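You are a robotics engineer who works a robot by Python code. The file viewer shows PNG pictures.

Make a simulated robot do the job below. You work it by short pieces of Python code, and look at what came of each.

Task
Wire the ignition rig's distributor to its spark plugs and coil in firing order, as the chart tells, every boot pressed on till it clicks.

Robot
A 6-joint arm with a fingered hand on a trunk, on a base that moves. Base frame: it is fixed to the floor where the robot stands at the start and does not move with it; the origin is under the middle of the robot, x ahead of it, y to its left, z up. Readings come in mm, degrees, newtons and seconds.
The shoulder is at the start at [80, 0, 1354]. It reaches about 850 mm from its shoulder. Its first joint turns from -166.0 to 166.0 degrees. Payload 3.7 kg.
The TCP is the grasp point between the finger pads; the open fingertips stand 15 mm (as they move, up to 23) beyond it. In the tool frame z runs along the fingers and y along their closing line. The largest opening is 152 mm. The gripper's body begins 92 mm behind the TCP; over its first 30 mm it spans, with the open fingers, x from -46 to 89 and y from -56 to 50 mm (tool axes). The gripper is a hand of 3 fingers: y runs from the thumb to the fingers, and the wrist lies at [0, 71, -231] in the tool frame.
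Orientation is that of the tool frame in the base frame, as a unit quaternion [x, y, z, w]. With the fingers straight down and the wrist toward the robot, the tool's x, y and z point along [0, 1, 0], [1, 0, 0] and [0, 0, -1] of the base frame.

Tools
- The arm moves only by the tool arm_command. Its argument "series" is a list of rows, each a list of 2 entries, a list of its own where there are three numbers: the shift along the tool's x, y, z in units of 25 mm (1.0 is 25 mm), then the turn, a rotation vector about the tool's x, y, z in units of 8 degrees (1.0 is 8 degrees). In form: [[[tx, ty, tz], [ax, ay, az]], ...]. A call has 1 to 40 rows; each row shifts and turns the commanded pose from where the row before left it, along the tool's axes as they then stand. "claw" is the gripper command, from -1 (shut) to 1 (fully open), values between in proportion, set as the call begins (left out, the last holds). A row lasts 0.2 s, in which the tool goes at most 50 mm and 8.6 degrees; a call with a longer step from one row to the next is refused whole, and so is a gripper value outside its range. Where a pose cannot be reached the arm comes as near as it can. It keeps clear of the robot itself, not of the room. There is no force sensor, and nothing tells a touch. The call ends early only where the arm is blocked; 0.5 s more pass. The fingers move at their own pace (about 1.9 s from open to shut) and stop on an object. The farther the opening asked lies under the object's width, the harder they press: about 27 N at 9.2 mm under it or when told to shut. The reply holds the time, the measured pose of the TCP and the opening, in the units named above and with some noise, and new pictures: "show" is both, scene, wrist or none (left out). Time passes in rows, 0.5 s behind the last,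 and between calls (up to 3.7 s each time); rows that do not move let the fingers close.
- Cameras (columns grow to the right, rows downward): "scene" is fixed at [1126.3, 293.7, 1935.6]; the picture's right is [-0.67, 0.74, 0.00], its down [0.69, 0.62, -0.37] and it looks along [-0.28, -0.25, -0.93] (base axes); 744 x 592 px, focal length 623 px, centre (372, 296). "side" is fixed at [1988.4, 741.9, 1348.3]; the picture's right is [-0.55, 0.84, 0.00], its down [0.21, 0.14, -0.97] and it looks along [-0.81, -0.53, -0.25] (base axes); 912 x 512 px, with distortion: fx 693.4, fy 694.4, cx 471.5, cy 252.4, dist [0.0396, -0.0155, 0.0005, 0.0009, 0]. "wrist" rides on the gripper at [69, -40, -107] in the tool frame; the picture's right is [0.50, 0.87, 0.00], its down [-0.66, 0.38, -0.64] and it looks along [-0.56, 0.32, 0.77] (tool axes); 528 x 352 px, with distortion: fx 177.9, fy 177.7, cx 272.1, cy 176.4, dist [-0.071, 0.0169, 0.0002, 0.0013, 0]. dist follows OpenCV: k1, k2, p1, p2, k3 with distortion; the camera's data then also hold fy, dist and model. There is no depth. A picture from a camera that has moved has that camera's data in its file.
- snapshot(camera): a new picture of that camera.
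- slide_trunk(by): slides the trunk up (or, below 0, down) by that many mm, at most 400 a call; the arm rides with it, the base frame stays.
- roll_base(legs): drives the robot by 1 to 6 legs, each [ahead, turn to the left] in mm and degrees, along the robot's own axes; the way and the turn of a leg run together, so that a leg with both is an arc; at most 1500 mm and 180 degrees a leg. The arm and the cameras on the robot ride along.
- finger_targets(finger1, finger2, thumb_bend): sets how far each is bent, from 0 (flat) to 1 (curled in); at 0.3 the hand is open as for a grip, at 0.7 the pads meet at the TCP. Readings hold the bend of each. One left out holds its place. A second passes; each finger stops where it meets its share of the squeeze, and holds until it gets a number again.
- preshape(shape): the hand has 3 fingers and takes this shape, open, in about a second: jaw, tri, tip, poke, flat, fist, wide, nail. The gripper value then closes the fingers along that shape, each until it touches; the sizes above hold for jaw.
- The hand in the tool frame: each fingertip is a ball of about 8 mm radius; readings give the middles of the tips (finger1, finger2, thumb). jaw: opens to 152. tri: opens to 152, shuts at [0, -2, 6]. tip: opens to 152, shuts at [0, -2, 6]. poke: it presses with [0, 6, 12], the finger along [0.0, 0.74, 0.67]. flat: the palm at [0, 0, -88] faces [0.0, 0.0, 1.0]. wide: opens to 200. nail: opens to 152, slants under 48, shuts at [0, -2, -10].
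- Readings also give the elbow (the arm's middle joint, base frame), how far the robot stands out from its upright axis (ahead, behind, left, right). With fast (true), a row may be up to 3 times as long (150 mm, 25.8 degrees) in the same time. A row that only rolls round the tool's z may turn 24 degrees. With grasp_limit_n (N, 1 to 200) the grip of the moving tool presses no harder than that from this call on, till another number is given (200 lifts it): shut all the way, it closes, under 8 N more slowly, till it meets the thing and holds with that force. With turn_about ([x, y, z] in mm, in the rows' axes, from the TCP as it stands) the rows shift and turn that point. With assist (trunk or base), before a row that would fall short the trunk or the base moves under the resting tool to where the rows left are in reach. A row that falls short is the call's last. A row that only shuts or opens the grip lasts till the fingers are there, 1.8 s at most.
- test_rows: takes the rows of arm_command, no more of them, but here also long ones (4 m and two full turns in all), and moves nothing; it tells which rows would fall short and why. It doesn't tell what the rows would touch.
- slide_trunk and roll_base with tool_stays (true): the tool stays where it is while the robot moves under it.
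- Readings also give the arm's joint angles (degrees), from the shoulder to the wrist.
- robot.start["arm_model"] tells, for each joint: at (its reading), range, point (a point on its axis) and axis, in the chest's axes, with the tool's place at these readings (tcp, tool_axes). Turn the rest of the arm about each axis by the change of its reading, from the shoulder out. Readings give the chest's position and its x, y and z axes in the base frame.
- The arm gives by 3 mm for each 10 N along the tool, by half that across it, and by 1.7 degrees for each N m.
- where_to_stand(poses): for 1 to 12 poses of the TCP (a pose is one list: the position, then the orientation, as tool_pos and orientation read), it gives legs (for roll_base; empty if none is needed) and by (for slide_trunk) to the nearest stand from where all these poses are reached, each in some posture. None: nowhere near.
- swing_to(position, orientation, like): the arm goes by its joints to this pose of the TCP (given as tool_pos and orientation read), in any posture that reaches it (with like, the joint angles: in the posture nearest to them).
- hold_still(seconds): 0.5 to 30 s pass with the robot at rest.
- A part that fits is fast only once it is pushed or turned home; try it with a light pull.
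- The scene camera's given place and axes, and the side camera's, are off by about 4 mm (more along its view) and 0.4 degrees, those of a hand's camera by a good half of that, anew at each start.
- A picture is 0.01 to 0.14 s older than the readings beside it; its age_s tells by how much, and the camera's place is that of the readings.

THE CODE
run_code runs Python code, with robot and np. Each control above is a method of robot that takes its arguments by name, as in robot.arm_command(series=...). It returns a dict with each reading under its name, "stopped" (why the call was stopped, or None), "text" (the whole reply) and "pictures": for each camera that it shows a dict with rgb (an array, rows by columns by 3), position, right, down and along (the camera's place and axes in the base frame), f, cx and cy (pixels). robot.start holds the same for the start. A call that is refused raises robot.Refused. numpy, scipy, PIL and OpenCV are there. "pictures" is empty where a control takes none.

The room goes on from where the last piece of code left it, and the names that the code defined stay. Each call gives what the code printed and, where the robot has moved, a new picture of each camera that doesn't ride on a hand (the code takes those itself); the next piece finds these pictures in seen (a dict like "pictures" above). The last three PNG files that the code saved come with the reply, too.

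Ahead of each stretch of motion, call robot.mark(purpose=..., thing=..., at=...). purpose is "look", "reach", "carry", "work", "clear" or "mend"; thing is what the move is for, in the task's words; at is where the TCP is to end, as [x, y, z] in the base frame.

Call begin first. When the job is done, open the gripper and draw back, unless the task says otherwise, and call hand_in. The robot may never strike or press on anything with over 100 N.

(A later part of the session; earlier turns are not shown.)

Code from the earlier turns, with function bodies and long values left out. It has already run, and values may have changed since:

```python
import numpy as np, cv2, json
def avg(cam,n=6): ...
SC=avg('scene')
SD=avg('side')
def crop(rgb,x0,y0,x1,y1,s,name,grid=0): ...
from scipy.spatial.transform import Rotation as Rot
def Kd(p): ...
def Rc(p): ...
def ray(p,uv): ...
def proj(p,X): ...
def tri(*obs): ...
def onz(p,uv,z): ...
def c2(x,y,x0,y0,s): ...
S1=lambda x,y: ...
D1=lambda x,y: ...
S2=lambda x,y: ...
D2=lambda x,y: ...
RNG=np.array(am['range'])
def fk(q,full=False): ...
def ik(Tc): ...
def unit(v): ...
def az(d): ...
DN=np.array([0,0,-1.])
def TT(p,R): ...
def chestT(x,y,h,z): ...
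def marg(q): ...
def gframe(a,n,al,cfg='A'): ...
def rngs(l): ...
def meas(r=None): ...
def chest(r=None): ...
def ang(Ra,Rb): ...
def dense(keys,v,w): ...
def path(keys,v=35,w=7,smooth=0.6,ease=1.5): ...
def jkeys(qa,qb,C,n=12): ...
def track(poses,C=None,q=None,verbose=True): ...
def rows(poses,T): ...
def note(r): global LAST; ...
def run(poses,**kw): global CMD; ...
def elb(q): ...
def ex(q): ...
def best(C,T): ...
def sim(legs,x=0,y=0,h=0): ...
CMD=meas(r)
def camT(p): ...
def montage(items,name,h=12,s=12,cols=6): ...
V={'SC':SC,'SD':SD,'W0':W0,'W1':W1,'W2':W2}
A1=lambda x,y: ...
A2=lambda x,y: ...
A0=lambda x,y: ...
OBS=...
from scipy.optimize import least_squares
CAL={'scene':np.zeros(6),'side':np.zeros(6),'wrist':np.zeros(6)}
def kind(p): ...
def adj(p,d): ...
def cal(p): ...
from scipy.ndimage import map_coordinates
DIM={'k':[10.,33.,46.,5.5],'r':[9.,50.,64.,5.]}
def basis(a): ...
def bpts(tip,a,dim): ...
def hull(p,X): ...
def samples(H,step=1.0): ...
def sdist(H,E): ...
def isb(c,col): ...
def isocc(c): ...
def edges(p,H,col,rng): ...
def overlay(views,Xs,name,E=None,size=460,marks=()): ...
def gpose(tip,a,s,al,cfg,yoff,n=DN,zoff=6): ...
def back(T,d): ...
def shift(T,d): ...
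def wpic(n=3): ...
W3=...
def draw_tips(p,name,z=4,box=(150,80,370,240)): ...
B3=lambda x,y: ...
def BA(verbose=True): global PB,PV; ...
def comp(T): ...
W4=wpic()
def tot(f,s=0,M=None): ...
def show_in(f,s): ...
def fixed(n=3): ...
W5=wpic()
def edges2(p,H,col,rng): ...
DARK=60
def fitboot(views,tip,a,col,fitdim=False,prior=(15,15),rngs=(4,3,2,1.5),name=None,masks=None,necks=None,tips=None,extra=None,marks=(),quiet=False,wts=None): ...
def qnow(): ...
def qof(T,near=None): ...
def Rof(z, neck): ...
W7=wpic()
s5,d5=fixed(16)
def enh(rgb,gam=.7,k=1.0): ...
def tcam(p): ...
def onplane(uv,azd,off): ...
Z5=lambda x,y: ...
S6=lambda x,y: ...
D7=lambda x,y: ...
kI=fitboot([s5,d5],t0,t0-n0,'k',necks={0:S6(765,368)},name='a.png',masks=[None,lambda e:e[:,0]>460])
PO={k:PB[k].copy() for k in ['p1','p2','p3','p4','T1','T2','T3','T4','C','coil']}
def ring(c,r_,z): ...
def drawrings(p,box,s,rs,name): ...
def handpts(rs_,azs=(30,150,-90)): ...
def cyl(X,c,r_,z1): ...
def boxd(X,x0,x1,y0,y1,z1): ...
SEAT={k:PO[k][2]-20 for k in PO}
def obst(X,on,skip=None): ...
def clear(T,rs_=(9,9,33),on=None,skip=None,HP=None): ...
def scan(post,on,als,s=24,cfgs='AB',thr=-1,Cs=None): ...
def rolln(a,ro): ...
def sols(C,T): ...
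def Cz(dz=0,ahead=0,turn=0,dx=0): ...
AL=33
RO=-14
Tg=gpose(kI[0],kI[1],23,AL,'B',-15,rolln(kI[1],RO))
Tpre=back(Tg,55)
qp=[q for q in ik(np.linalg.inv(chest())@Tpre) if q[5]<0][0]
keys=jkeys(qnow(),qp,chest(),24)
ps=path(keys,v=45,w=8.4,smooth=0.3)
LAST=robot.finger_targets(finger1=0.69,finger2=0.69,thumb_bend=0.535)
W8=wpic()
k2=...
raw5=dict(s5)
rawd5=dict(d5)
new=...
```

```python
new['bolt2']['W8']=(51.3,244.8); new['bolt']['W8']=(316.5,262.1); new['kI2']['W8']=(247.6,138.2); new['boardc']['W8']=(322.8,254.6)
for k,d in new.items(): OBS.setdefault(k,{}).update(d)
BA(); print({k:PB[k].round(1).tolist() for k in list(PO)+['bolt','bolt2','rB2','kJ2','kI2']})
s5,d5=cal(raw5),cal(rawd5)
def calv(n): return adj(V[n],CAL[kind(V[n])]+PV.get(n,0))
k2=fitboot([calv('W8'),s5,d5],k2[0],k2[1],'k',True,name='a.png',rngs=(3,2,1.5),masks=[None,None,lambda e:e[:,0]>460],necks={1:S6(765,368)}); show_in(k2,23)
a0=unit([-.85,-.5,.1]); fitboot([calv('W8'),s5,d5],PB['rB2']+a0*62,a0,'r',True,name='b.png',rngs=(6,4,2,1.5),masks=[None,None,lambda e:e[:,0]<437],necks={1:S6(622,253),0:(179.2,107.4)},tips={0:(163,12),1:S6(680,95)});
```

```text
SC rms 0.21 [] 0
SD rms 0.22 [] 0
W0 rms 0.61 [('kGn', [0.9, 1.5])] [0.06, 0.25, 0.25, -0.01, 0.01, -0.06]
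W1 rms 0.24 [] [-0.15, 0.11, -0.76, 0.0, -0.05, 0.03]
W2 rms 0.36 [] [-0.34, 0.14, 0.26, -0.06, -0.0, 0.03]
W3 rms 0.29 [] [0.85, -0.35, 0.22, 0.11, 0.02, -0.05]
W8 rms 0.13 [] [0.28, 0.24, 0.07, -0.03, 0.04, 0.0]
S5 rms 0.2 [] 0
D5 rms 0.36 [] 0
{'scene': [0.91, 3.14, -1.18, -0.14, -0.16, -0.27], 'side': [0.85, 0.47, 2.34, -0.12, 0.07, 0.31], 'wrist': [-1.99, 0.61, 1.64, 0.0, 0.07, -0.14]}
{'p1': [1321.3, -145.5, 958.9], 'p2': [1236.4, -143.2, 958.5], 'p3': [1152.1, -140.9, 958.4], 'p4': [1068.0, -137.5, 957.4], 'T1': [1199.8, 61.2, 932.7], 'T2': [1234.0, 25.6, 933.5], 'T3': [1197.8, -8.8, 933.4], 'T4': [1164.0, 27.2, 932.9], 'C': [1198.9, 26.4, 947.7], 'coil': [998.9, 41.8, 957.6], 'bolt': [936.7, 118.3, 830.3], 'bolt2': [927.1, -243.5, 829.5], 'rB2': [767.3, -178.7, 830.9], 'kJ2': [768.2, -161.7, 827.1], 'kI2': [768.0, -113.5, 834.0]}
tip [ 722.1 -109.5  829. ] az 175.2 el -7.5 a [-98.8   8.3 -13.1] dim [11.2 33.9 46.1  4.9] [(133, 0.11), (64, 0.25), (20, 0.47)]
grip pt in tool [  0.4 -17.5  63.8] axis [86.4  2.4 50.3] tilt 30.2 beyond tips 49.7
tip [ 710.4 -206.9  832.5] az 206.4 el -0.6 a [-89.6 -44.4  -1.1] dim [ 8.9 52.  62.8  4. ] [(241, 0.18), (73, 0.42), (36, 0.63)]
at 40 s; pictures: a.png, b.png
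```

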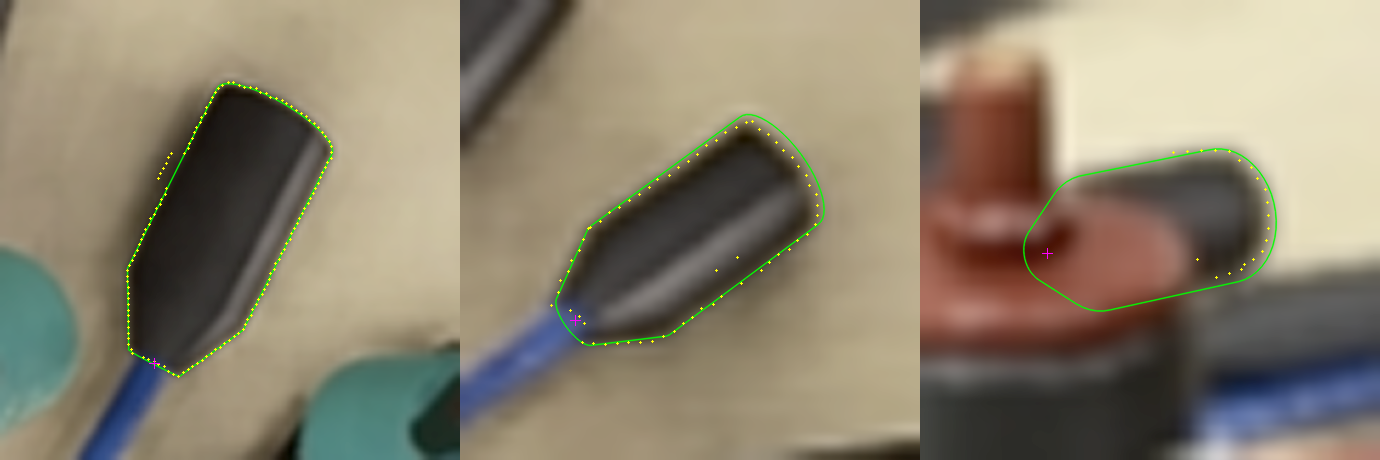

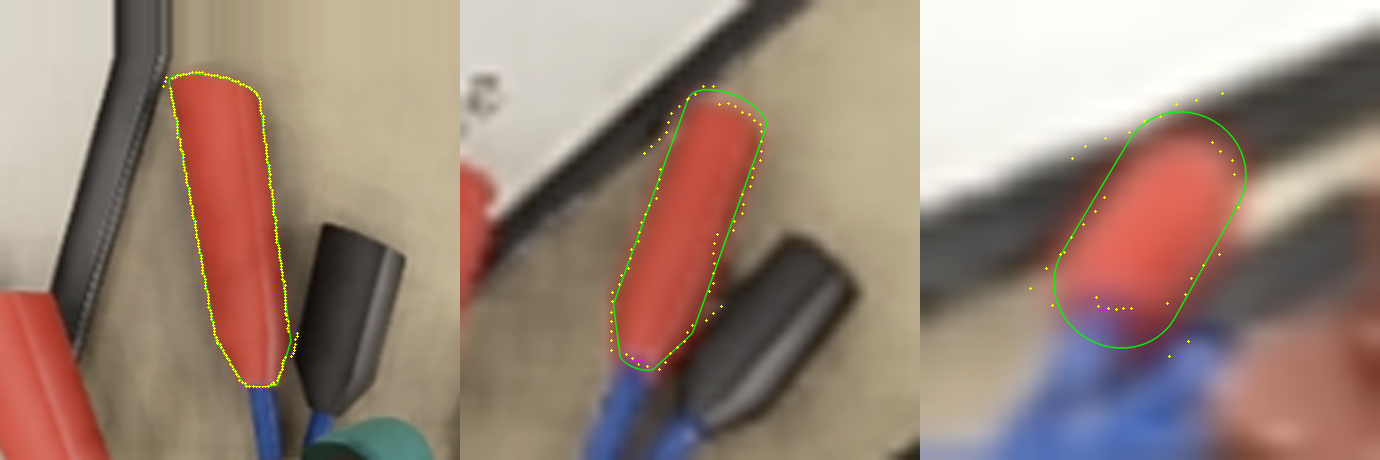

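```python
DIM['k']=[11.,33.5,45.5,4.8]; DIM['r']=[9.,50.5,62.,4.5]; ZT=818.
PO={k:PB[k].copy() for k in PO}
Tg=gpose(k2[0],k2[1],23,32,'B',-15.5,rolln(k2[1],-12),zoff=6.5); print(Tg[:3,3],ik(np.linalg.inv(chest())@Tg),clear(Tg,(10,10,39.5)))
ps=path([CMD,comp(Tg)],v=18); ok,ms,qs=track(ps)
robot.mark(purpose='reach',thing='black boot of the first lead',at=Tg[:3,3].tolist())
run(ps); W9=wpic(); draw_tips(W9,'b.png',5)
k3=fitboot([cal(W9)],k2[0],k2[1],'k',name='a.png',prior=(6,8)); show_in(k3,23)
```

```text
[748.2 -97.7 841. ] [array([  8.1,  39. ,   0. ,  47.4, -19.7, -56.3, 171.5])] (1.5, 'table', 'th')
rows 5 maxstep 3.3 minmarg 0.2 end [  8.   39.1   0.   47.2 -19.9 -56.2 171.8]
t 41.1 pos [749.6, -98.7, 842.8] dev [ 0.8 -0.9  1.8] ang [-0.5 -0.   0.2] q [8.1, 39.1, 0.0, 47.8, -19.5, -56.4, 171.3] stopped None
tip [ 721.  -118.9  847.8] az 178.9 el 1.9 a [-99.9   2.    3.3] [(115, 0.44)]
grip pt in tool [  7.5 -19.6  -5.7] axis [92.6 -2.7 37.6] tilt 22.1 beyond tips -13.7
at 41 s; pictures: scene, side, b.png, a.png
```

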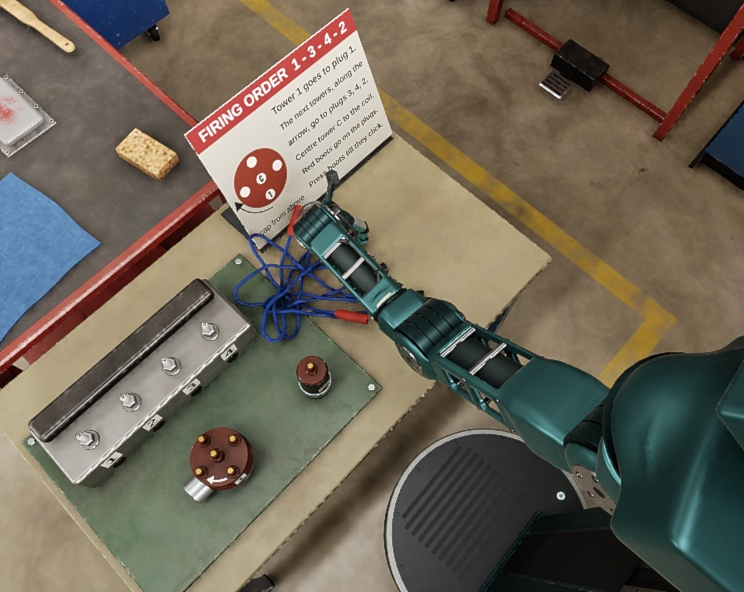

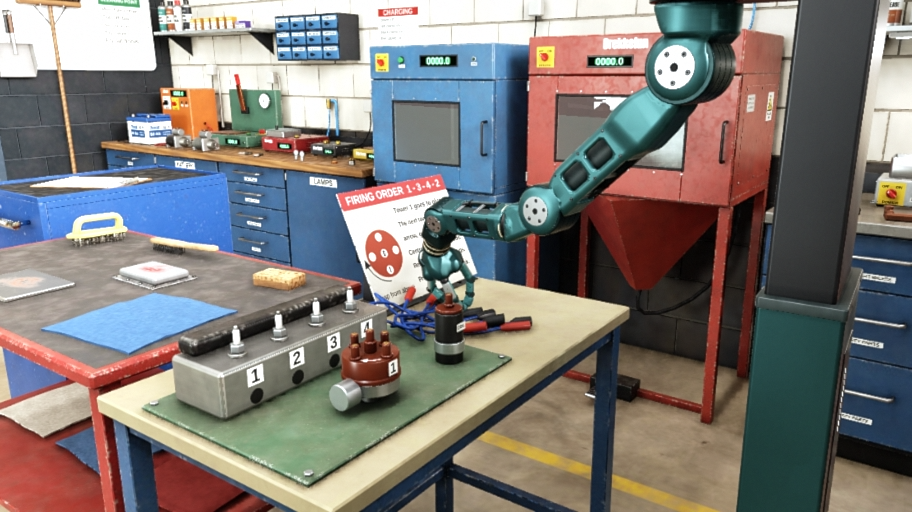

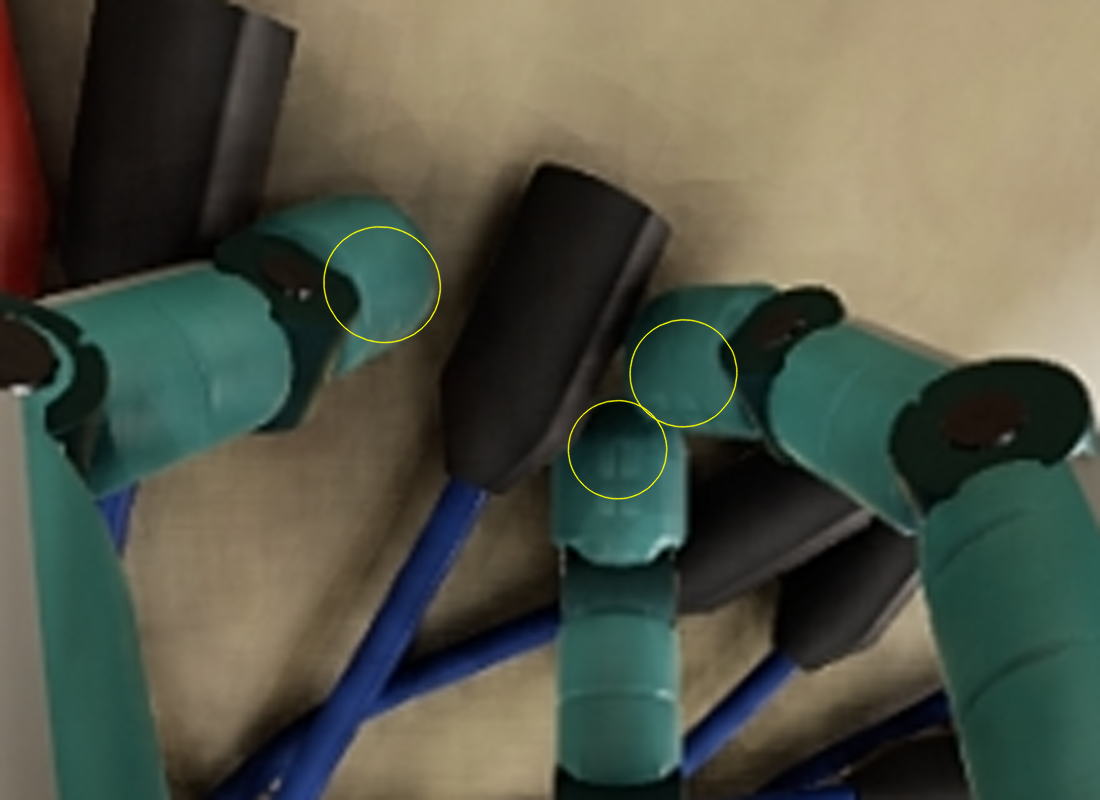

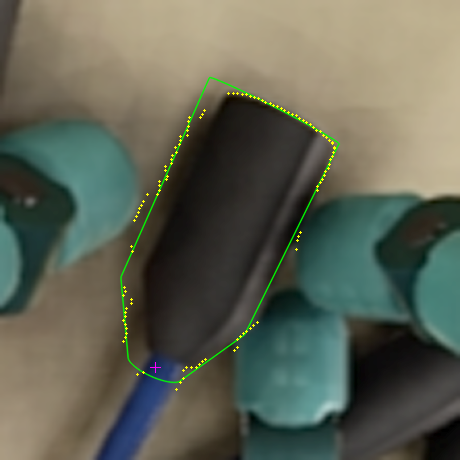

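```python
print(W9['rgb'][140,252],W9['rgb'][150,245],W9['rgb'][135,244],W9['rgb'][133,241],W9['rgb'][160,236],W9['rgb'][135,275],W9['rgb'][170,255],W9['rgb'][178,255])
def edgesK(p,H,col,rng):
    S,N=samples(H); t=np.arange(-rng-3,rng+3.01,.25); Q=S[:,None]+N[:,None]*t[None,:,None]; im=p['rgb'].astype(np.float32)
    c=np.stack([map_coordinates(im[...,k],[Q[...,1],Q[...,0]],order=1,mode='nearest') for k in range(3)],-1)
    lg=np.log(c+12); g=np.linalg.norm(lg[:,4:]-lg[:,:-4],axis=-1)*60; g=np.pad(g,((0,0),(2,2)))
    gl=np.pad(np.linalg.norm(c[:,4:]-c[:,:-4],axis=-1),((0,0),(2,2)))
    sp=c.max(-1)-c.min(-1); b=(c.max(-1)<115)&(sp<6+.17*c.max(-1))
    ins=np.roll(b,8,1); ob=np.roll(b&(c.max(-1)<DARK),-8,1); oc=np.roll(isocc(c),-8,1)|np.roll(isocc(c),-5,1)
    sc_=g*ins*(~ob); sc_[:,:10]=0; sc_[:,-10:]=0; j=sc_.argmax(1); ii=np.arange(len(S)); ok=(sc_[ii,j]>12)&(S[:,0]>2)&(S[:,1]>2)&(S[:,0]<im.shape[1]-3)&(S[:,1]<im.shape[0]-3)
    j=np.clip(j,4,len(t)-7); ks=np.arange(-3,6); w=np.stack([gl[ii,j+k] for k in ks],1)**2+1e-6; tt=t[j]+.25*(w*ks).sum(1)/w.sum(1)
    return (S+N*tt[:,None])[ok],oc[ii,j][ok]
edgesR=edges2
def edges2(p,H,col,rng): return (edgesK if col=='k' else edgesR)(p,H,col,rng)
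k3=fitboot([cal(W9)],k2[0],k2[1],'k',name='a.png',prior=(6,8),rngs=(3,2,1.5)); show_in(k3,23); show_in(k2,23)
overlay([cal(W9)],[bpts(*k2)],'b.png')
```

```text
[15 13 12] [9 8 6] [21 16  8] [59 52 39] [36 29 19] [53 49 47] [25 23 21] [48 41 29]
tip [ 721.6 -111.2  832.7] az 175.4 el -8.6 a [-98.6   8.  -15. ] [(172, 0.14)]
grip pt in tool [  2.6 -15.6   5.2] axis [83.8 -0.3 54.6] tilt 33.1 beyond tips -2.1
grip pt in tool [  0.5 -14.9   9. ] axis [84.7  0.3 53.1] tilt 32.1 beyond tips 2.3
at 41 s; pictures: a.png, b.png
```

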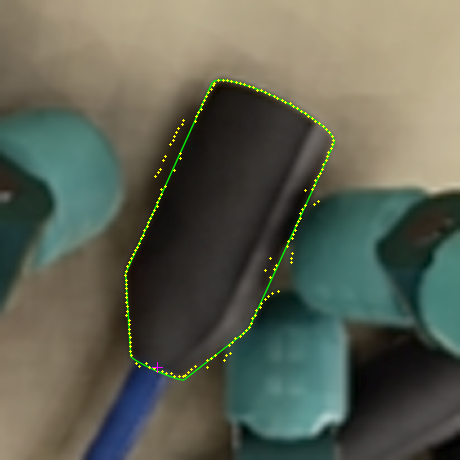

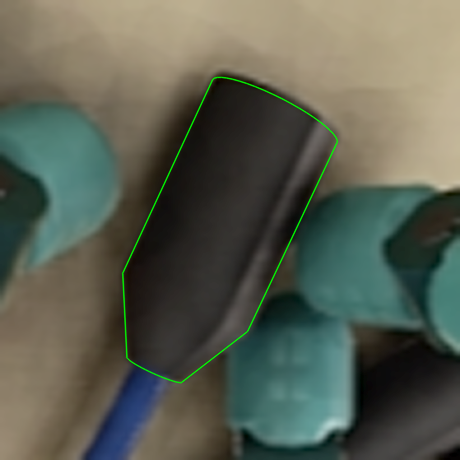

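```python
r=robot.finger_targets(finger1=0.695,finger2=0.695,thumb_bend=0.75); note(r); print(r['bend'],r['fingertips'],r['gripper_width'])
W10=wpic(); draw_tips(W10,'b.png',5)
def from_tool(g,a,s,M=None):
    M=meas() if M is None else M; a=M[:3,:3]@unit(a); return M[:3,:3]@np.array(g,float)+M[:3,3]+a*s,a
k4=fitboot([cal(W10)],*from_tool([1.5,-10.5,7],[.83,0,.55],23),'k',name='a.png',prior=(6,10),rngs=(4,3,2,1.5)); show_in(k4,23)
```

```text
t 42.3 pos [748.9, -100.6, 844.8] dev [ 0.1 -2.8  3.8] ang [-0.7 -0.   0.3] q [8.1, 39.1, 0.0, 48.1, -19.6, -56.4, 171.3] stopped None
[0.69, 0.69, 0.62] [[8.9, 5.6, 5.8], [-9.3, 4.8, 4.5], [0.1, -29.2, 8.9]] 21.0
tip [ 721.9 -110.1  831.1] az 173.5 el -8.7 a [-98.2  11.1 -15.2] [(165, 0.18)]
grip pt in tool [  0.3 -14.    8.5] axis [83.3  2.9 55.3] tilt 33.6 beyond tips 1.9
at 42 s; pictures: scene, side, b.png, a.png
```

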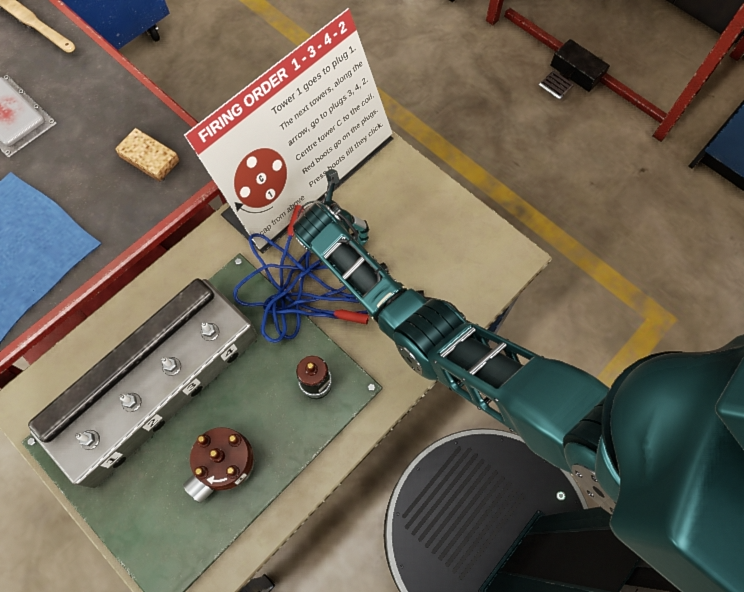

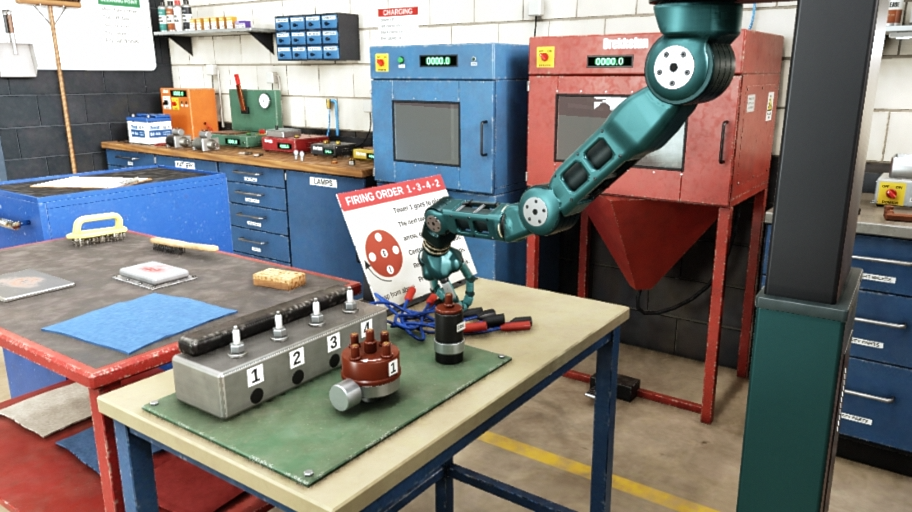

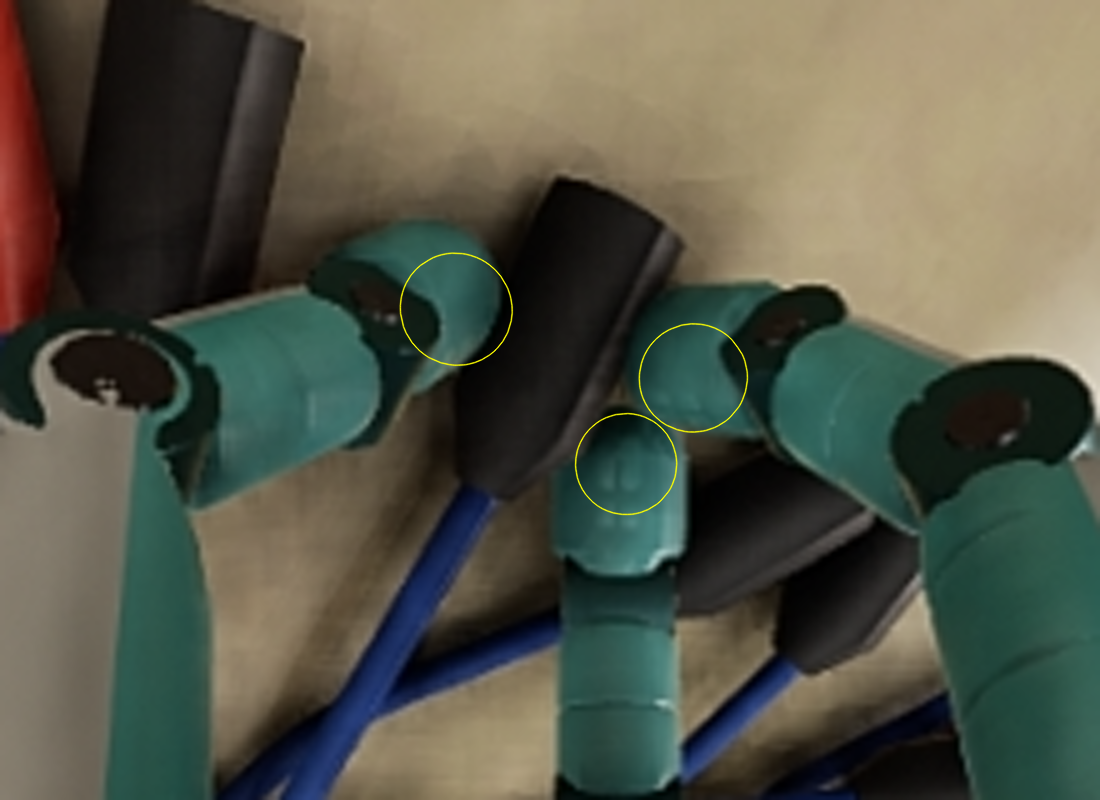

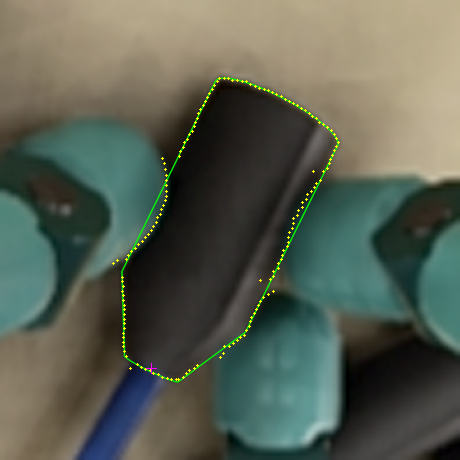

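```python
robot.mark(purpose='carry',thing='black boot of the first lead to tower T3',at=(PO['T3']+[0,0,35]).tolist())
T=shift(CMD,[0,-2,4.5]); run([shift(CMD,[0,-1,2.5]),T,T]); print(LAST['bend'],LAST['fingertips'],LAST['gripper_width'])
W10=wpic(); draw_tips(W10,'b.png',5)
k4=fitboot([cal(W10)],k4[0],k4[1],'k',name='a.png',prior=(6,10),rngs=(5,3,2,1.5)); show_in(k4,23)
```

```text
t 43.4 pos [749.1, -100.2, 847.3] dev [ 0.3 -0.4  1.8] ang [-0.1 -0.1  0.3] q [8.0, 39.7, 0.0, 47.6, -19.4, -57.1, 171.1] stopped None
[0.68, 0.68, 0.65] [[9.3, 5.9, 7.0], [-9.7, 6.4, 7.1], [-0.5, -26.5, 11.1]] 19.4
tip [ 721.2 -107.3  831.8] az 171.6 el -9.6 a [-97.6  14.4 -16.6] [(153, 0.22)]
grip pt in tool [  0.7 -12.9  10.5] axis [82.1  5.7 56.8] tilt 34.6 beyond tips 3.3
at 43 s; pictures: scene, side, b.png, a.png
```

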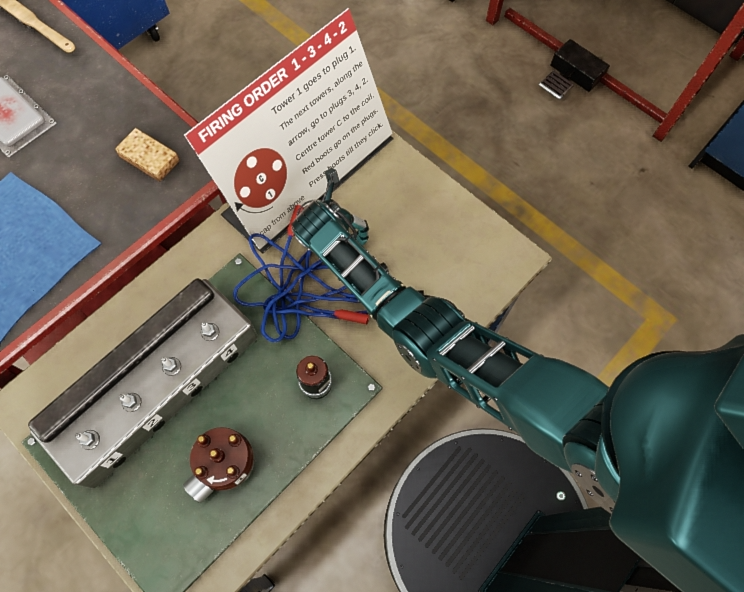

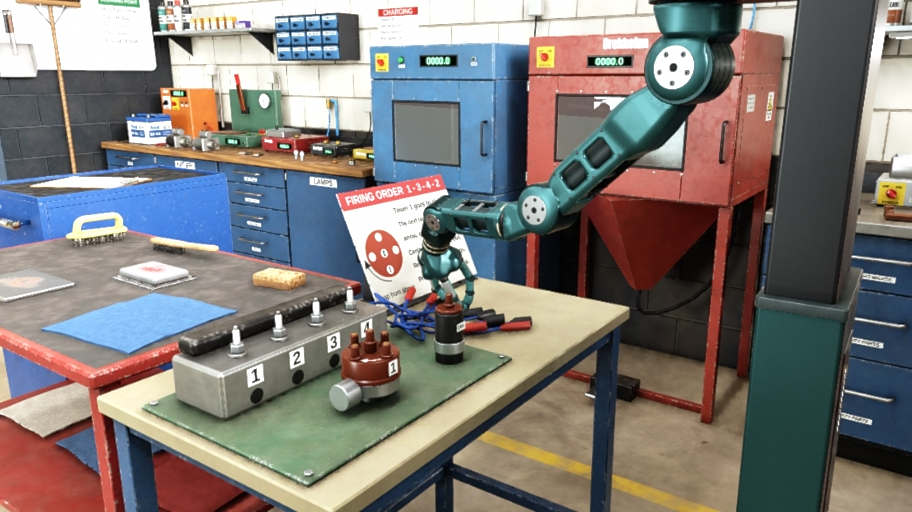

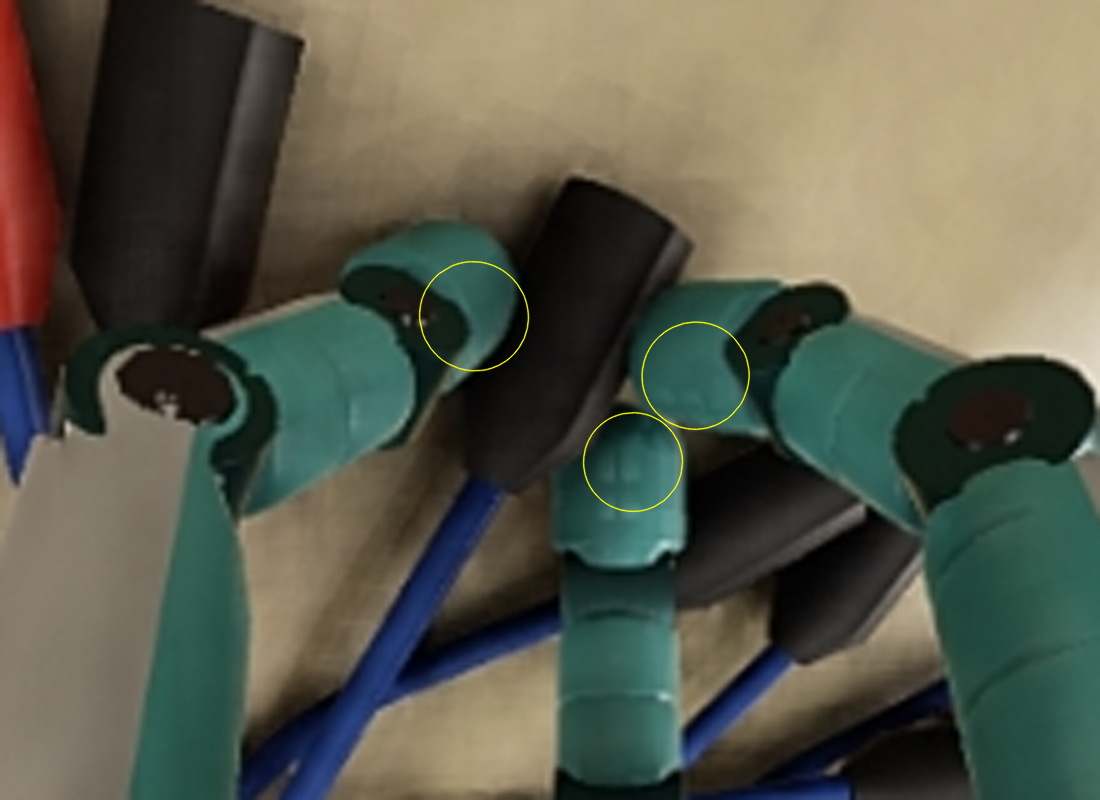

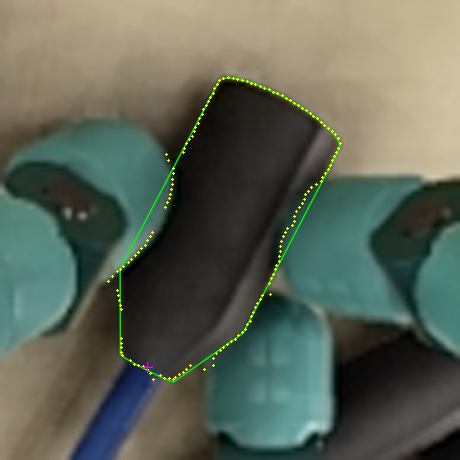

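```python
WL=[W3,W4,W5,W7,W8,W9,W10]
def mount():
    Ts=[np.linalg.inv(p['tool'])@camT(cal(p)) for p in WL]; return TT(np.mean([T[:3,3] for T in Ts],0),Rot.from_matrix([T[:3,:3] for T in Ts]).mean().as_matrix())
MT=mount(); print(MT[:3,3])
def withT(p,T):
    q=dict(p); q['position']=T[:3,3].copy(); q['right'],q['down'],q['along']=T[:3,:3].T; return q
def inhand(p,g0,col,name='a.png',**kw):
    kw.setdefault('rngs',(5,3,2,1.5)); kw.setdefault('prior',(6,12))
    f=fitboot([withT(p,MT)],g0[0],g0[1],col,name=name,quiet=True,**kw); t,a,_=f
    ft=np.array(LAST['fingertips']); d=ft-t; s=-d@a; rad=np.linalg.norm(d+np.outer(s,a),axis=1); n=unit(np.array([0,0,1.])-a*a[2])
    print('mouth in tool',t,'axis',a*100,'tilt',round(np.degrees(np.arcsin(a[2])),1),'tips s',s,'dist',rad,'h',(d+np.outer(s,a))@n); return t,a
G=inhand(W10,tot(k4,0),'k')
def place(G,mouth,f,down=DN):
    # tool pose that puts the held boot's mouth at 'mouth', its axis along 'down', fingers heading along azimuth f
    t,a=G; n=unit(np.array([0,0,1.])-a*a[2]); A=np.array([a,n,np.cross(a,n)]).T; d=unit(down); m=az(f); m=unit(m-d*(m@d)); Bm=np.array([d,m,np.cross(d,m)]).T
    R=Bm@A.T; return TT(np.array(mouth,float)-R@t,R)
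def seat(k,h=0): return np.array([PO[k][0],PO[k][1],SEAT[k]+h])
for f in (35,40,45,50):
    print(f,[ (np.round(q).astype(int).tolist()) for h in (0,35) for q in ik(np.linalg.inv(chest())@place(G,seat('T3',h),f))],clear(place(G,seat('T3'),f),(11,11,27),skip='T3'),clear(place(G,seat('T3'),f),(13,13,36),skip='T3'))
Th=place(G,seat('T3',38),44)
Ka=shift(CMD,[10,0,70]); qa=qof(Ka); qh=qof(Th); print(qa,qh)
for T in jkeys(qa,qh,chest(),8): print(T[:3,3],'neck',-T[:3,:3]@G[1]*100,clear(T,(11,11,27)))
```

```text
[  66.7  -39.9 -106.4]
mouth in tool [19.8 -9.9 22.6] axis [82.3  5.5 56.5] tilt 34.4 tips s [16.6 32.1 24.1] dist [18.2 18.6 15.4] h [-7.6  3.2  2.6]
35 [[-8, 34, 0, 58, 65, -74, 163], [-8, 34, 0, 66, 63, -77, 171]] (7.0, 'cap', 'f1') (5.9, 'C', 'f2')
40 [[-9, 39, 0, 48, 66, -76, 157], [-9, 38, 0, 58, 65, -80, 165]] (7.6, 'cap', 'f1') (7.1, 'cap', 'f1')
45 [[-9, 46, 0, 36, 68, -78, 150], [-9, 43, 0, 48, 66, -82, 159]] (4.4, 'p3', 'cam') (4.4, 'p3', 'cam')
50 [[-10, 50, 0, 35, 67, -84, 151]] (-7.8, 'p3', 'cam') (-7.8, 'p3', 'cam')
[  6.9  38.7   0.   64.3 -17.9 -72.4 167. ] [ -9.   42.2   0.   51.2  65.8 -82.  161. ]
[758.9 -99.8 915.5] neck [ 97.6 -14.7  16. ] (78.6, 'table', 'th')
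[ 817.8 -103.1  897.9] neck [94.2 -7.6 32.7] (59.9, 'table', 'th')
[ 878.3 -101.   887.8] neck [87.4 -1.6 48.5] (49.4, 'table', 'th')
[938.7 -93.7 885.5] neck [77.6  3.  63. ] (39.3, 'table', 'th')
[997.2 -81.8 891. ] neck [65.2  6.  75.6] (-12.3, 'block', 'th')
[1052.2  -66.1  903.9] neck [50.6  7.2 86. ] (-8.8, 'p4hex', 'th')
[1102.5  -47.6  923.6] neck [34.5  6.6 93.6] (19.6, 'p4', 'cam')
[1146.8  -27.2  949.4] neck [17.4  4.1 98.4] (-2.1, 'p4', 'cam')
[1184.4   -6.2  980.2] neck [  0.   0. 100.] (18.5, 'p3', 'cam')
at 43 s; pictures: a.png
```

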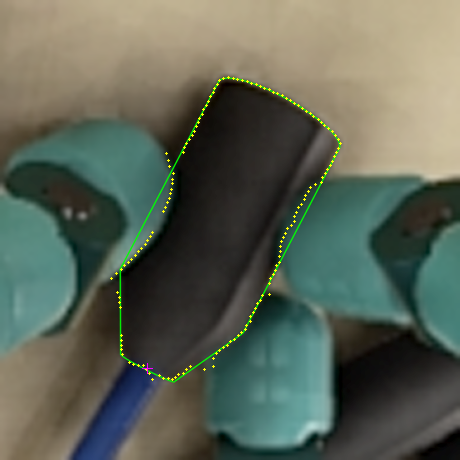

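```python
from scipy.interpolate import CubicSpline, PchipInterpolator
def qpos(q,p):
    # keep wrist joints, move the first three so that the TCP comes to p
    q=q.copy(); C=chest()
    def f(x):
        qq=q.copy(); qq[[0,1,3]]=x; return (C@fk(qq))[:3,3]-p
    q[[0,1,3]]=least_squares(f,q[[0,1,3]]).x; return q
def jspline(qs,n=40):
    qs=np.array(qs); d=np.r_[0,np.cumsum(np.linalg.norm(np.diff(qs,axis=0),axis=1)**.7)]; cs=PchipInterpolator(d,qs); C=chest()
    return [C@fk(cs(t)) for t in np.linspace(0,d[-1],n)]
def fixends(keys,A,B_):
    n=len(keys); dA=A@np.linalg.inv(keys[0]); dB=B_@np.linalg.inv(keys[-1]); pa=A[:3,3]-keys[0][:3,3]; pb=B_[:3,3]-keys[-1][:3,3]; ra=Rot.from_matrix(dA[:3,:3]).as_rotvec(); rb=Rot.from_matrix(dB[:3,:3]).as_rotvec()
    return [TT(T[:3,3]+pa*(1-t)+pb*t,Rot.from_rotvec(ra*(1-t)+rb*t).as_matrix()@T[:3,:3]) for T,t in zip(keys,np.linspace(0,1,n))]
F3=39; Th=place(G,seat('T3',40),F3); qh=qof(Th); q0=qof(CMD); print(q0,qh)
mix=lambda t:qa+(qh-qa)*t
qs_=[q0,qpos(mix(0.0),[765,-102,925]),qpos(mix(.3),[880,-112,1015]),qpos(mix(.62),[1030,-100,1040]),qpos(mix(.9),[1150,-35,1025]),qh]
keys=fixends(jspline(qs_),CMD,Th); ps=path(keys,v=30,w=7,smooth=0); ok,ms,qs=track(ps)
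for T in ps[::2]: print(T[:3,3],'neck',-T[:3,:3]@G[1]*100,clear(T,(11,11,27)))
print(robot.test_rows(series=rows(ps,CMD))['text'])
```

```text
[  8.   39.8   0.   46.9 -19.8 -56.6 171.6] [ -8.6  37.6   0.   60.6  64.3 -79.8 167.4]
rows 23 maxstep 9.3 minmarg 1.2 end [ -8.6  37.6   0.   60.6  64.3 -79.8 167.4]
[749.5 -99.8 855.9] neck [ 97.7 -14.7  15.4] (19.0, 'table', 'th')
[761.  -98.3 911.8] neck [ 97.9 -13.4  15.3] (75.6, 'table', 'th')
[ 786.7 -113.1  960.1] neck [96.9 -5.7 23.9] (114.1, 'chart', 'th')
[ 829.1 -115.3  997.2] neck [93.   8.7 35.7] (138.1, 'chart', 'th')
[ 884.7 -112.  1015. ] neck [84.4 24.7 47.7] (142.1, 'block', 'f2')
[ 943.7 -112.2 1022.2] neck [72.4 36.6 58.5] (112.4, 'cover', 'th')
[1001.6 -106.6 1034.3] neck [58.1 46.  67.1] (86.4, 'p4', 'th')
[1057.9  -89.8 1041.9] neck [41.4 51.  75.4] (77.7, 'p4', 'f1')
[1110.3  -62.4 1036.8] neck [23.8 47.9 84.5] (87.8, 'p4', 'f1')
[1153.3  -32.5 1022.9] neck [ 8.3 35.4 93.1] (83.3, 'T3', 'f1')
[1178.8  -13.1 1000.8] neck [ 0.2 14.6 98.9] (48.1, 'C', 'f1')
[1184.6   -5.   982.2] neck [ -0.  -0. 100.] (27.2, 'C', 'f1')
every row is in reach
fingertips at the last pose, as now bent (base frame): [[1181.0, 0.0, 971.0], [1189.0, 8.0, 987.0], [1209.0, -19.0, 978.0]]
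at 43 s; pictures: scene, side
```

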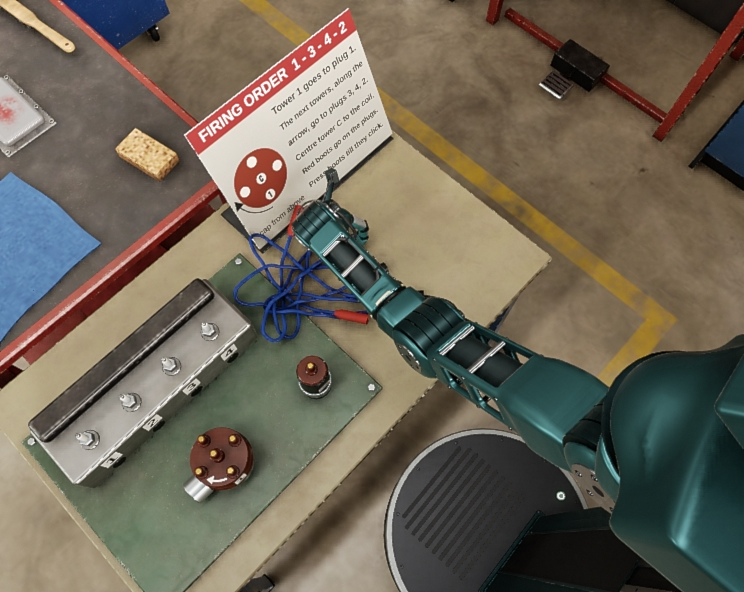

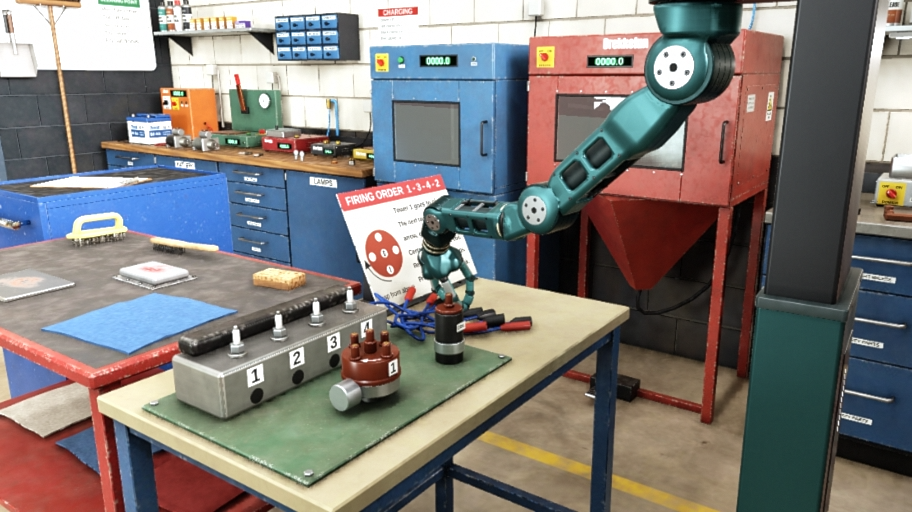

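```python
robot.mark(purpose='carry',thing='black boot of the first lead to tower T3',at=Th[:3,3].tolist())
PS=ps; run(PS[:16]); print(LAST['fingertips']); W11=wpic(); s6,d6=fixed(2)
G1=inhand(W11,G,'k'); crop(W11['rgb'],0,0,528,352,2,'c.png'); crop(d6['rgb'],300,180,540,400,4,'b.png')
```

```text
t 47.3 pos [1085.0, -76.3, 1041.2] dev [0.2 0.9 0.7] ang [ 0.4 -0.1  0.1] q [-2.6, 29.7, 0.0, 99.4, 43.1, -78.2, 167.6] stopped None
[[10.8, 6.5, 7.0], [-7.3, 4.0, 4.3], [-0.1, -23.3, 12.2]]
mouth in tool [ 20.5 -11.4   0.8] axis [52.7 17.  83.2] tilt 56.3 tips s [-3.1  9.1  3.4] dist [21.1 30.7 26.2] h [ 6.6 20.1 25.7]
at 47 s; pictures: scene, side, a.png, c.png, b.png
```

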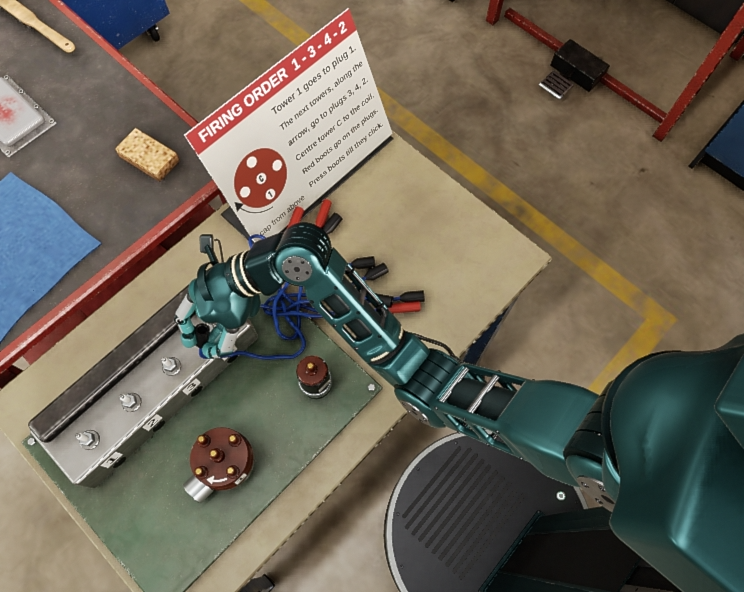

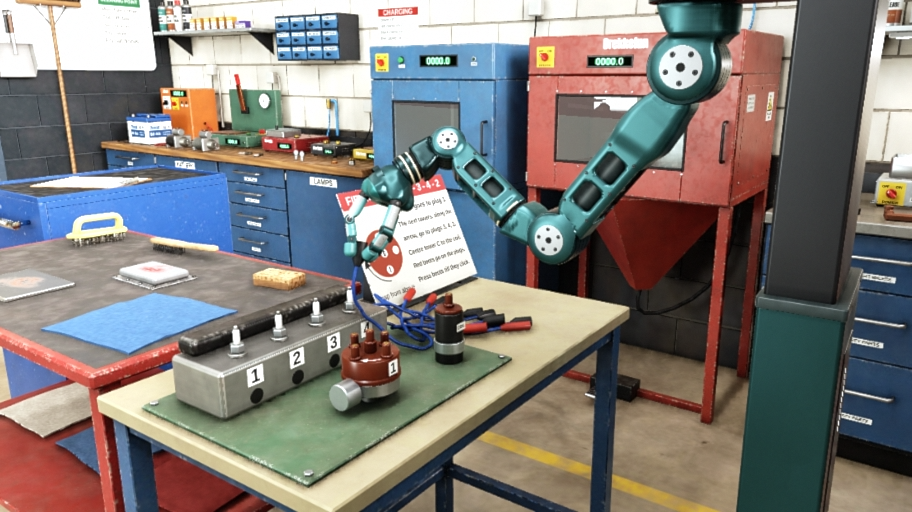

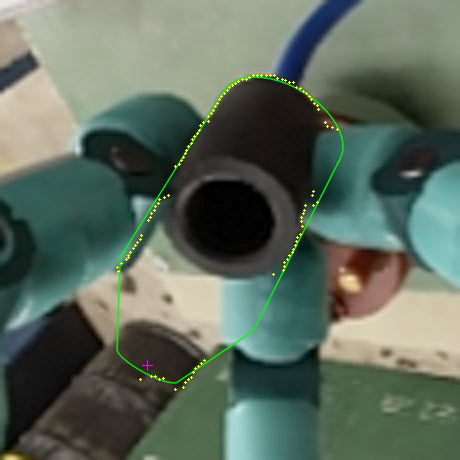

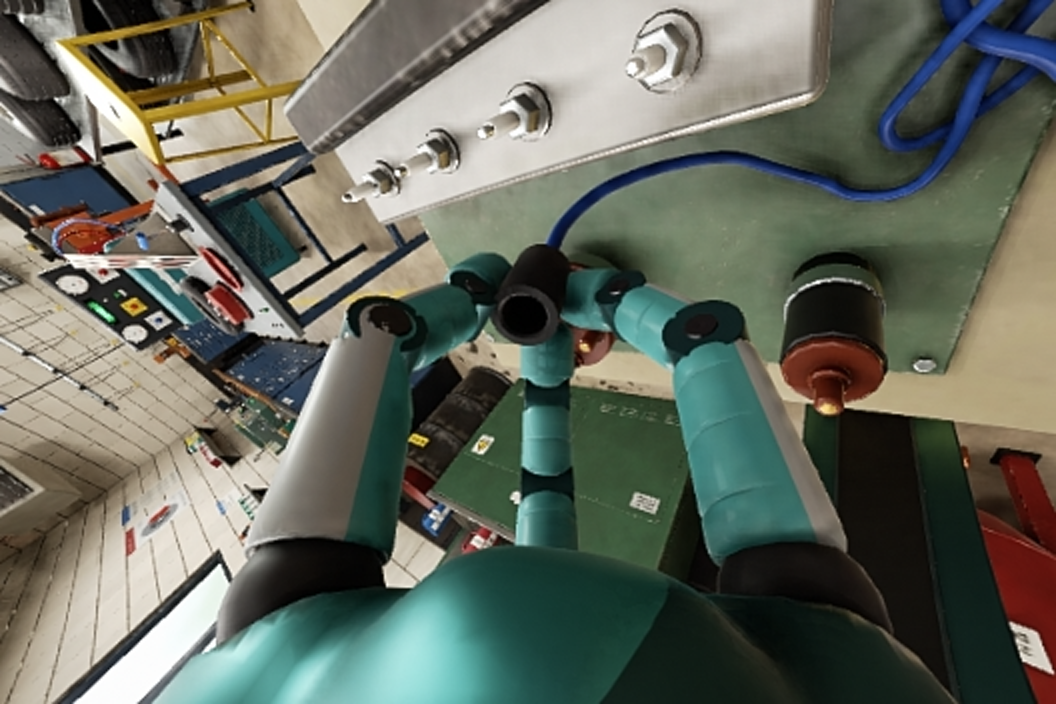

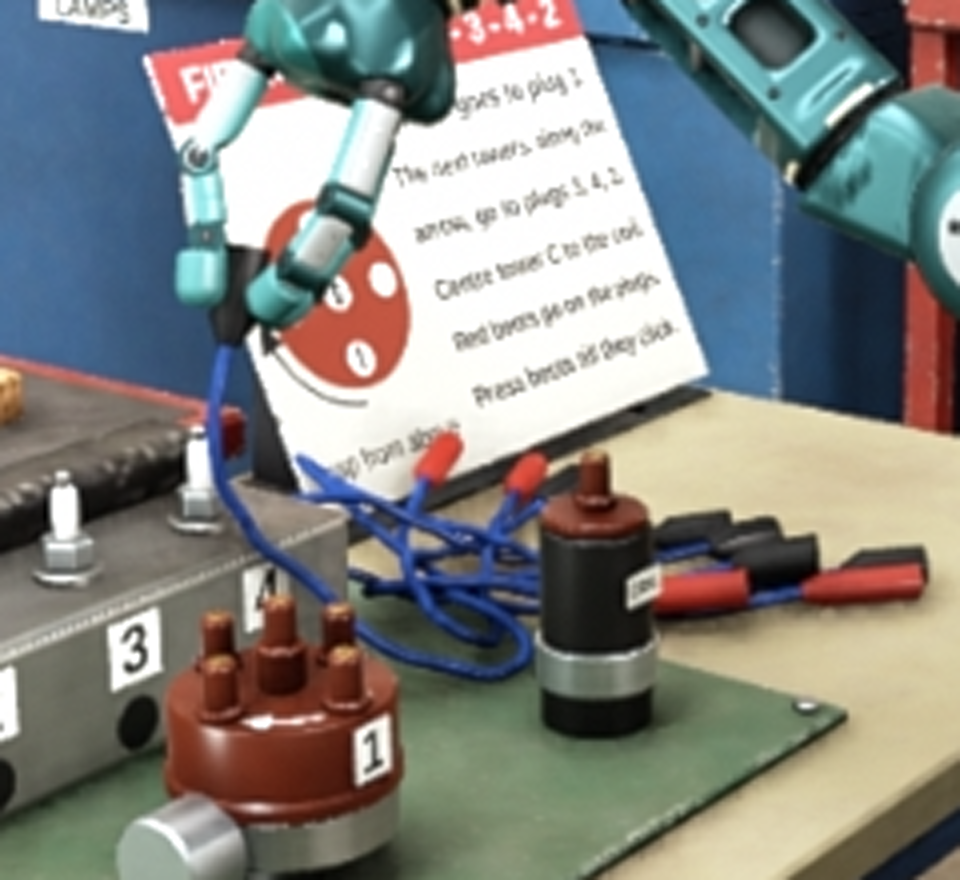

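```python
print(CMD[:3,:3]*100)
def Ryz(z,y): z=unit(z); y=unit(np.array(y)-z*(np.array(y)@z)); return np.array([np.cross(y,z),y,z]).T
for dz in (0,120):
  for p_ in ([940,-70,1250],[740,-40,1330],[740,-40,1400],[740,-40,1480]):
    o=[]
    for pit in (80,65,50,35):
        h=unit(np.r_[np.array(p_[:2])-[907,420],0]); z=h*np.cos(np.radians(pit))+DN*np.sin(np.radians(pit))
        for yaw in (0,25):
            R=Rot.from_rotvec(z*np.radians(yaw)).as_matrix()@Ryz(z,-h)
            o+=[(pit,yaw,np.round(q).astype(int).tolist()) for q in ik(np.linalg.inv(Cz(dz))@TT(p_,R)) if q[5]<0 and q[6]>0]
    print(dz,p_,o[:3])
```

```text
[[-70.9 -49.5  50.3]
 [-61.   78.8  -8.3]
 [-35.5 -36.5 -86.1]]
0 [940, -70, 1250] []
0 [740, -40, 1330] []
0 [740, -40, 1400] []
0 [740, -40, 1480] []
120 [940, -70, 1250] []
120 [740, -40, 1330] []
120 [740, -40, 1400] []
120 [740, -40, 1480] []
at 47 s; pictures: none, as the robot has not moved
```

```python
def qopt(p,want,vec,C,q0,w=0.15,lim=4):
    # posture that puts the TCP at p with tool vector 'vec' as near as may be to the base direction 'want'
    def f(x):
        q=np.insert(x,2,0); T=C@fk(q); return np.r_[(T[:3,3]-p)*2,(T[:3,:3]@unit(vec)-unit(want))*57,(x-np.delete(q0,2))[3:]*w]
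    lo,hi=np.delete(RNG[:,0],2)+lim,np.delete(RNG[:,1],2)-lim; lo[2]=22
    s=least_squares(f,np.clip(np.delete(q0,2),lo+.1,hi-.1),bounds=(lo,hi)); q=np.insert(s.x,2,0); T=C@fk(q); return q,T
for dz in (0,120):
  for p_ in ([940,-70,1250],[740,-40,1330],[740,-40,1400],[740,-40,1480]):
    q,T=qopt(np.array(p_),DN,[-.3,.2,.9],Cz(dz),qnow()); print(dz,p_,q,T[:3,3],T[:3,2]*100,T[:3,:3]@unit([-.3,.2,.9])*100)
```

```text
0 [940, -70, 1250] [  11.6   52.1    0.   118.6   56.5 -111.   151. ] [ 940.   -70.3 1249.8] [ 17.7 -44.8 -87.6] [ 14.2  -8.7 -98.6]
0 [740, -40, 1330] [  39.1   64.6    0.   109.4   70.9 -111.   153.5] [ 739.9  -40.2 1329.9] [  8.7 -51.5 -85.3] [ 14.6 -16.2 -97.6]
0 [740, -40, 1400] [  40.1   76.     0.    99.8   76.  -111.   155. ] [ 739.9  -40.2 1400. ] [ 12.5 -52.  -84.5] [ 16.4 -16.6 -97.3]
0 [740, -40, 1480] [  40.3   89.4    0.    86.3   76.8 -111.   155.1] [ 739.9  -40.2 1480. ] [ 13.3 -51.8 -84.5] [ 16.8 -16.3 -97.2]
120 [940, -70, 1250] [   2.6   36.     0.   121.6   29.  -105.5  145.5] [ 940.  -70. 1250.] [ -4.  -37.2 -92.7] [   1.6   -0.4 -100. ]
120 [740, -40, 1330] [  31.3   46.1    0.   122.9   43.6 -111.   150.5] [ 739.9  -40.2 1329.8] [-10.8 -43.2 -89.5] [  5.3 -10.4 -99.3]
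120 [740, -40, 1400] [  37.4   56.7    0.   115.5   63.8 -111.   152. ] [ 739.9  -40.2 1399.9] [  3.4 -50.2 -86.4] [ 12.1 -15.2 -98.1]
120 [740, -40, 1480] [  39.7   69.5    0.   105.5   73.6 -111.   154.3] [ 739.9  -40.2 1479.9] [ 10.8 -51.9 -84.8] [ 15.6 -16.5 -97.4]
at 47 s; pictures: none, as the robot has not moved
```

```python
VEC=[-.3,.2,.9]; q0=qof(CMD); C=chest(); qs_=[q0]
for p_ in ([1000,-72,1170],[900,-60,1285],[790,-45,1350]):
    q,T=qopt(np.array(p_),DN,VEC,C,qs_[-1],lim=6); qs_.append(q)
keys=jspline(qs_); keys=fixends(keys,CMD,keys[-1]); ps=path(keys,v=24,w=6,smooth=0); ok,ms,qs=track(ps)
print(robot.test_rows(series=rows(ps,CMD))['text'])
robot.mark(purpose='mend',thing='first lead, to free it from the tangle',at=ps[-1][:3,3].tolist())
if ok:
    run(ps); print(LAST['fingertips']); W12=wpic(1); s6,d6=fixed(1)
    crop(W12['rgb'],0,0,528,352,2,'c.png'); crop(d6['rgb'],340,60,620,360,3,'b.png')
```

```text
rows 22 maxstep 7.4 minmarg 5.5 end [  35.8   66.5    0.   108.1   78.6 -109.   153.2]
every row is in reach
fingertips at the last pose, as now bent (base frame): [[779.0, -55.0, 1345.0], [792.0, -40.0, 1342.0], [810.0, -61.0, 1351.0]]
t 52.1 pos [791.2, -45.9, 1350.8] dev [ 1.2 -0.7  0.9] ang [0.3 0.2 0.1] q [35.7, 66.9, 0.0, 107.8, 78.5, -109.2, 153.3] stopped None
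[[10.7, 5.8, 7.2], [-9.0, 5.1, 6.2], [0.3, -22.0, 14.2]]
at 53 s; pictures: scene, side, c.png, b.png
```

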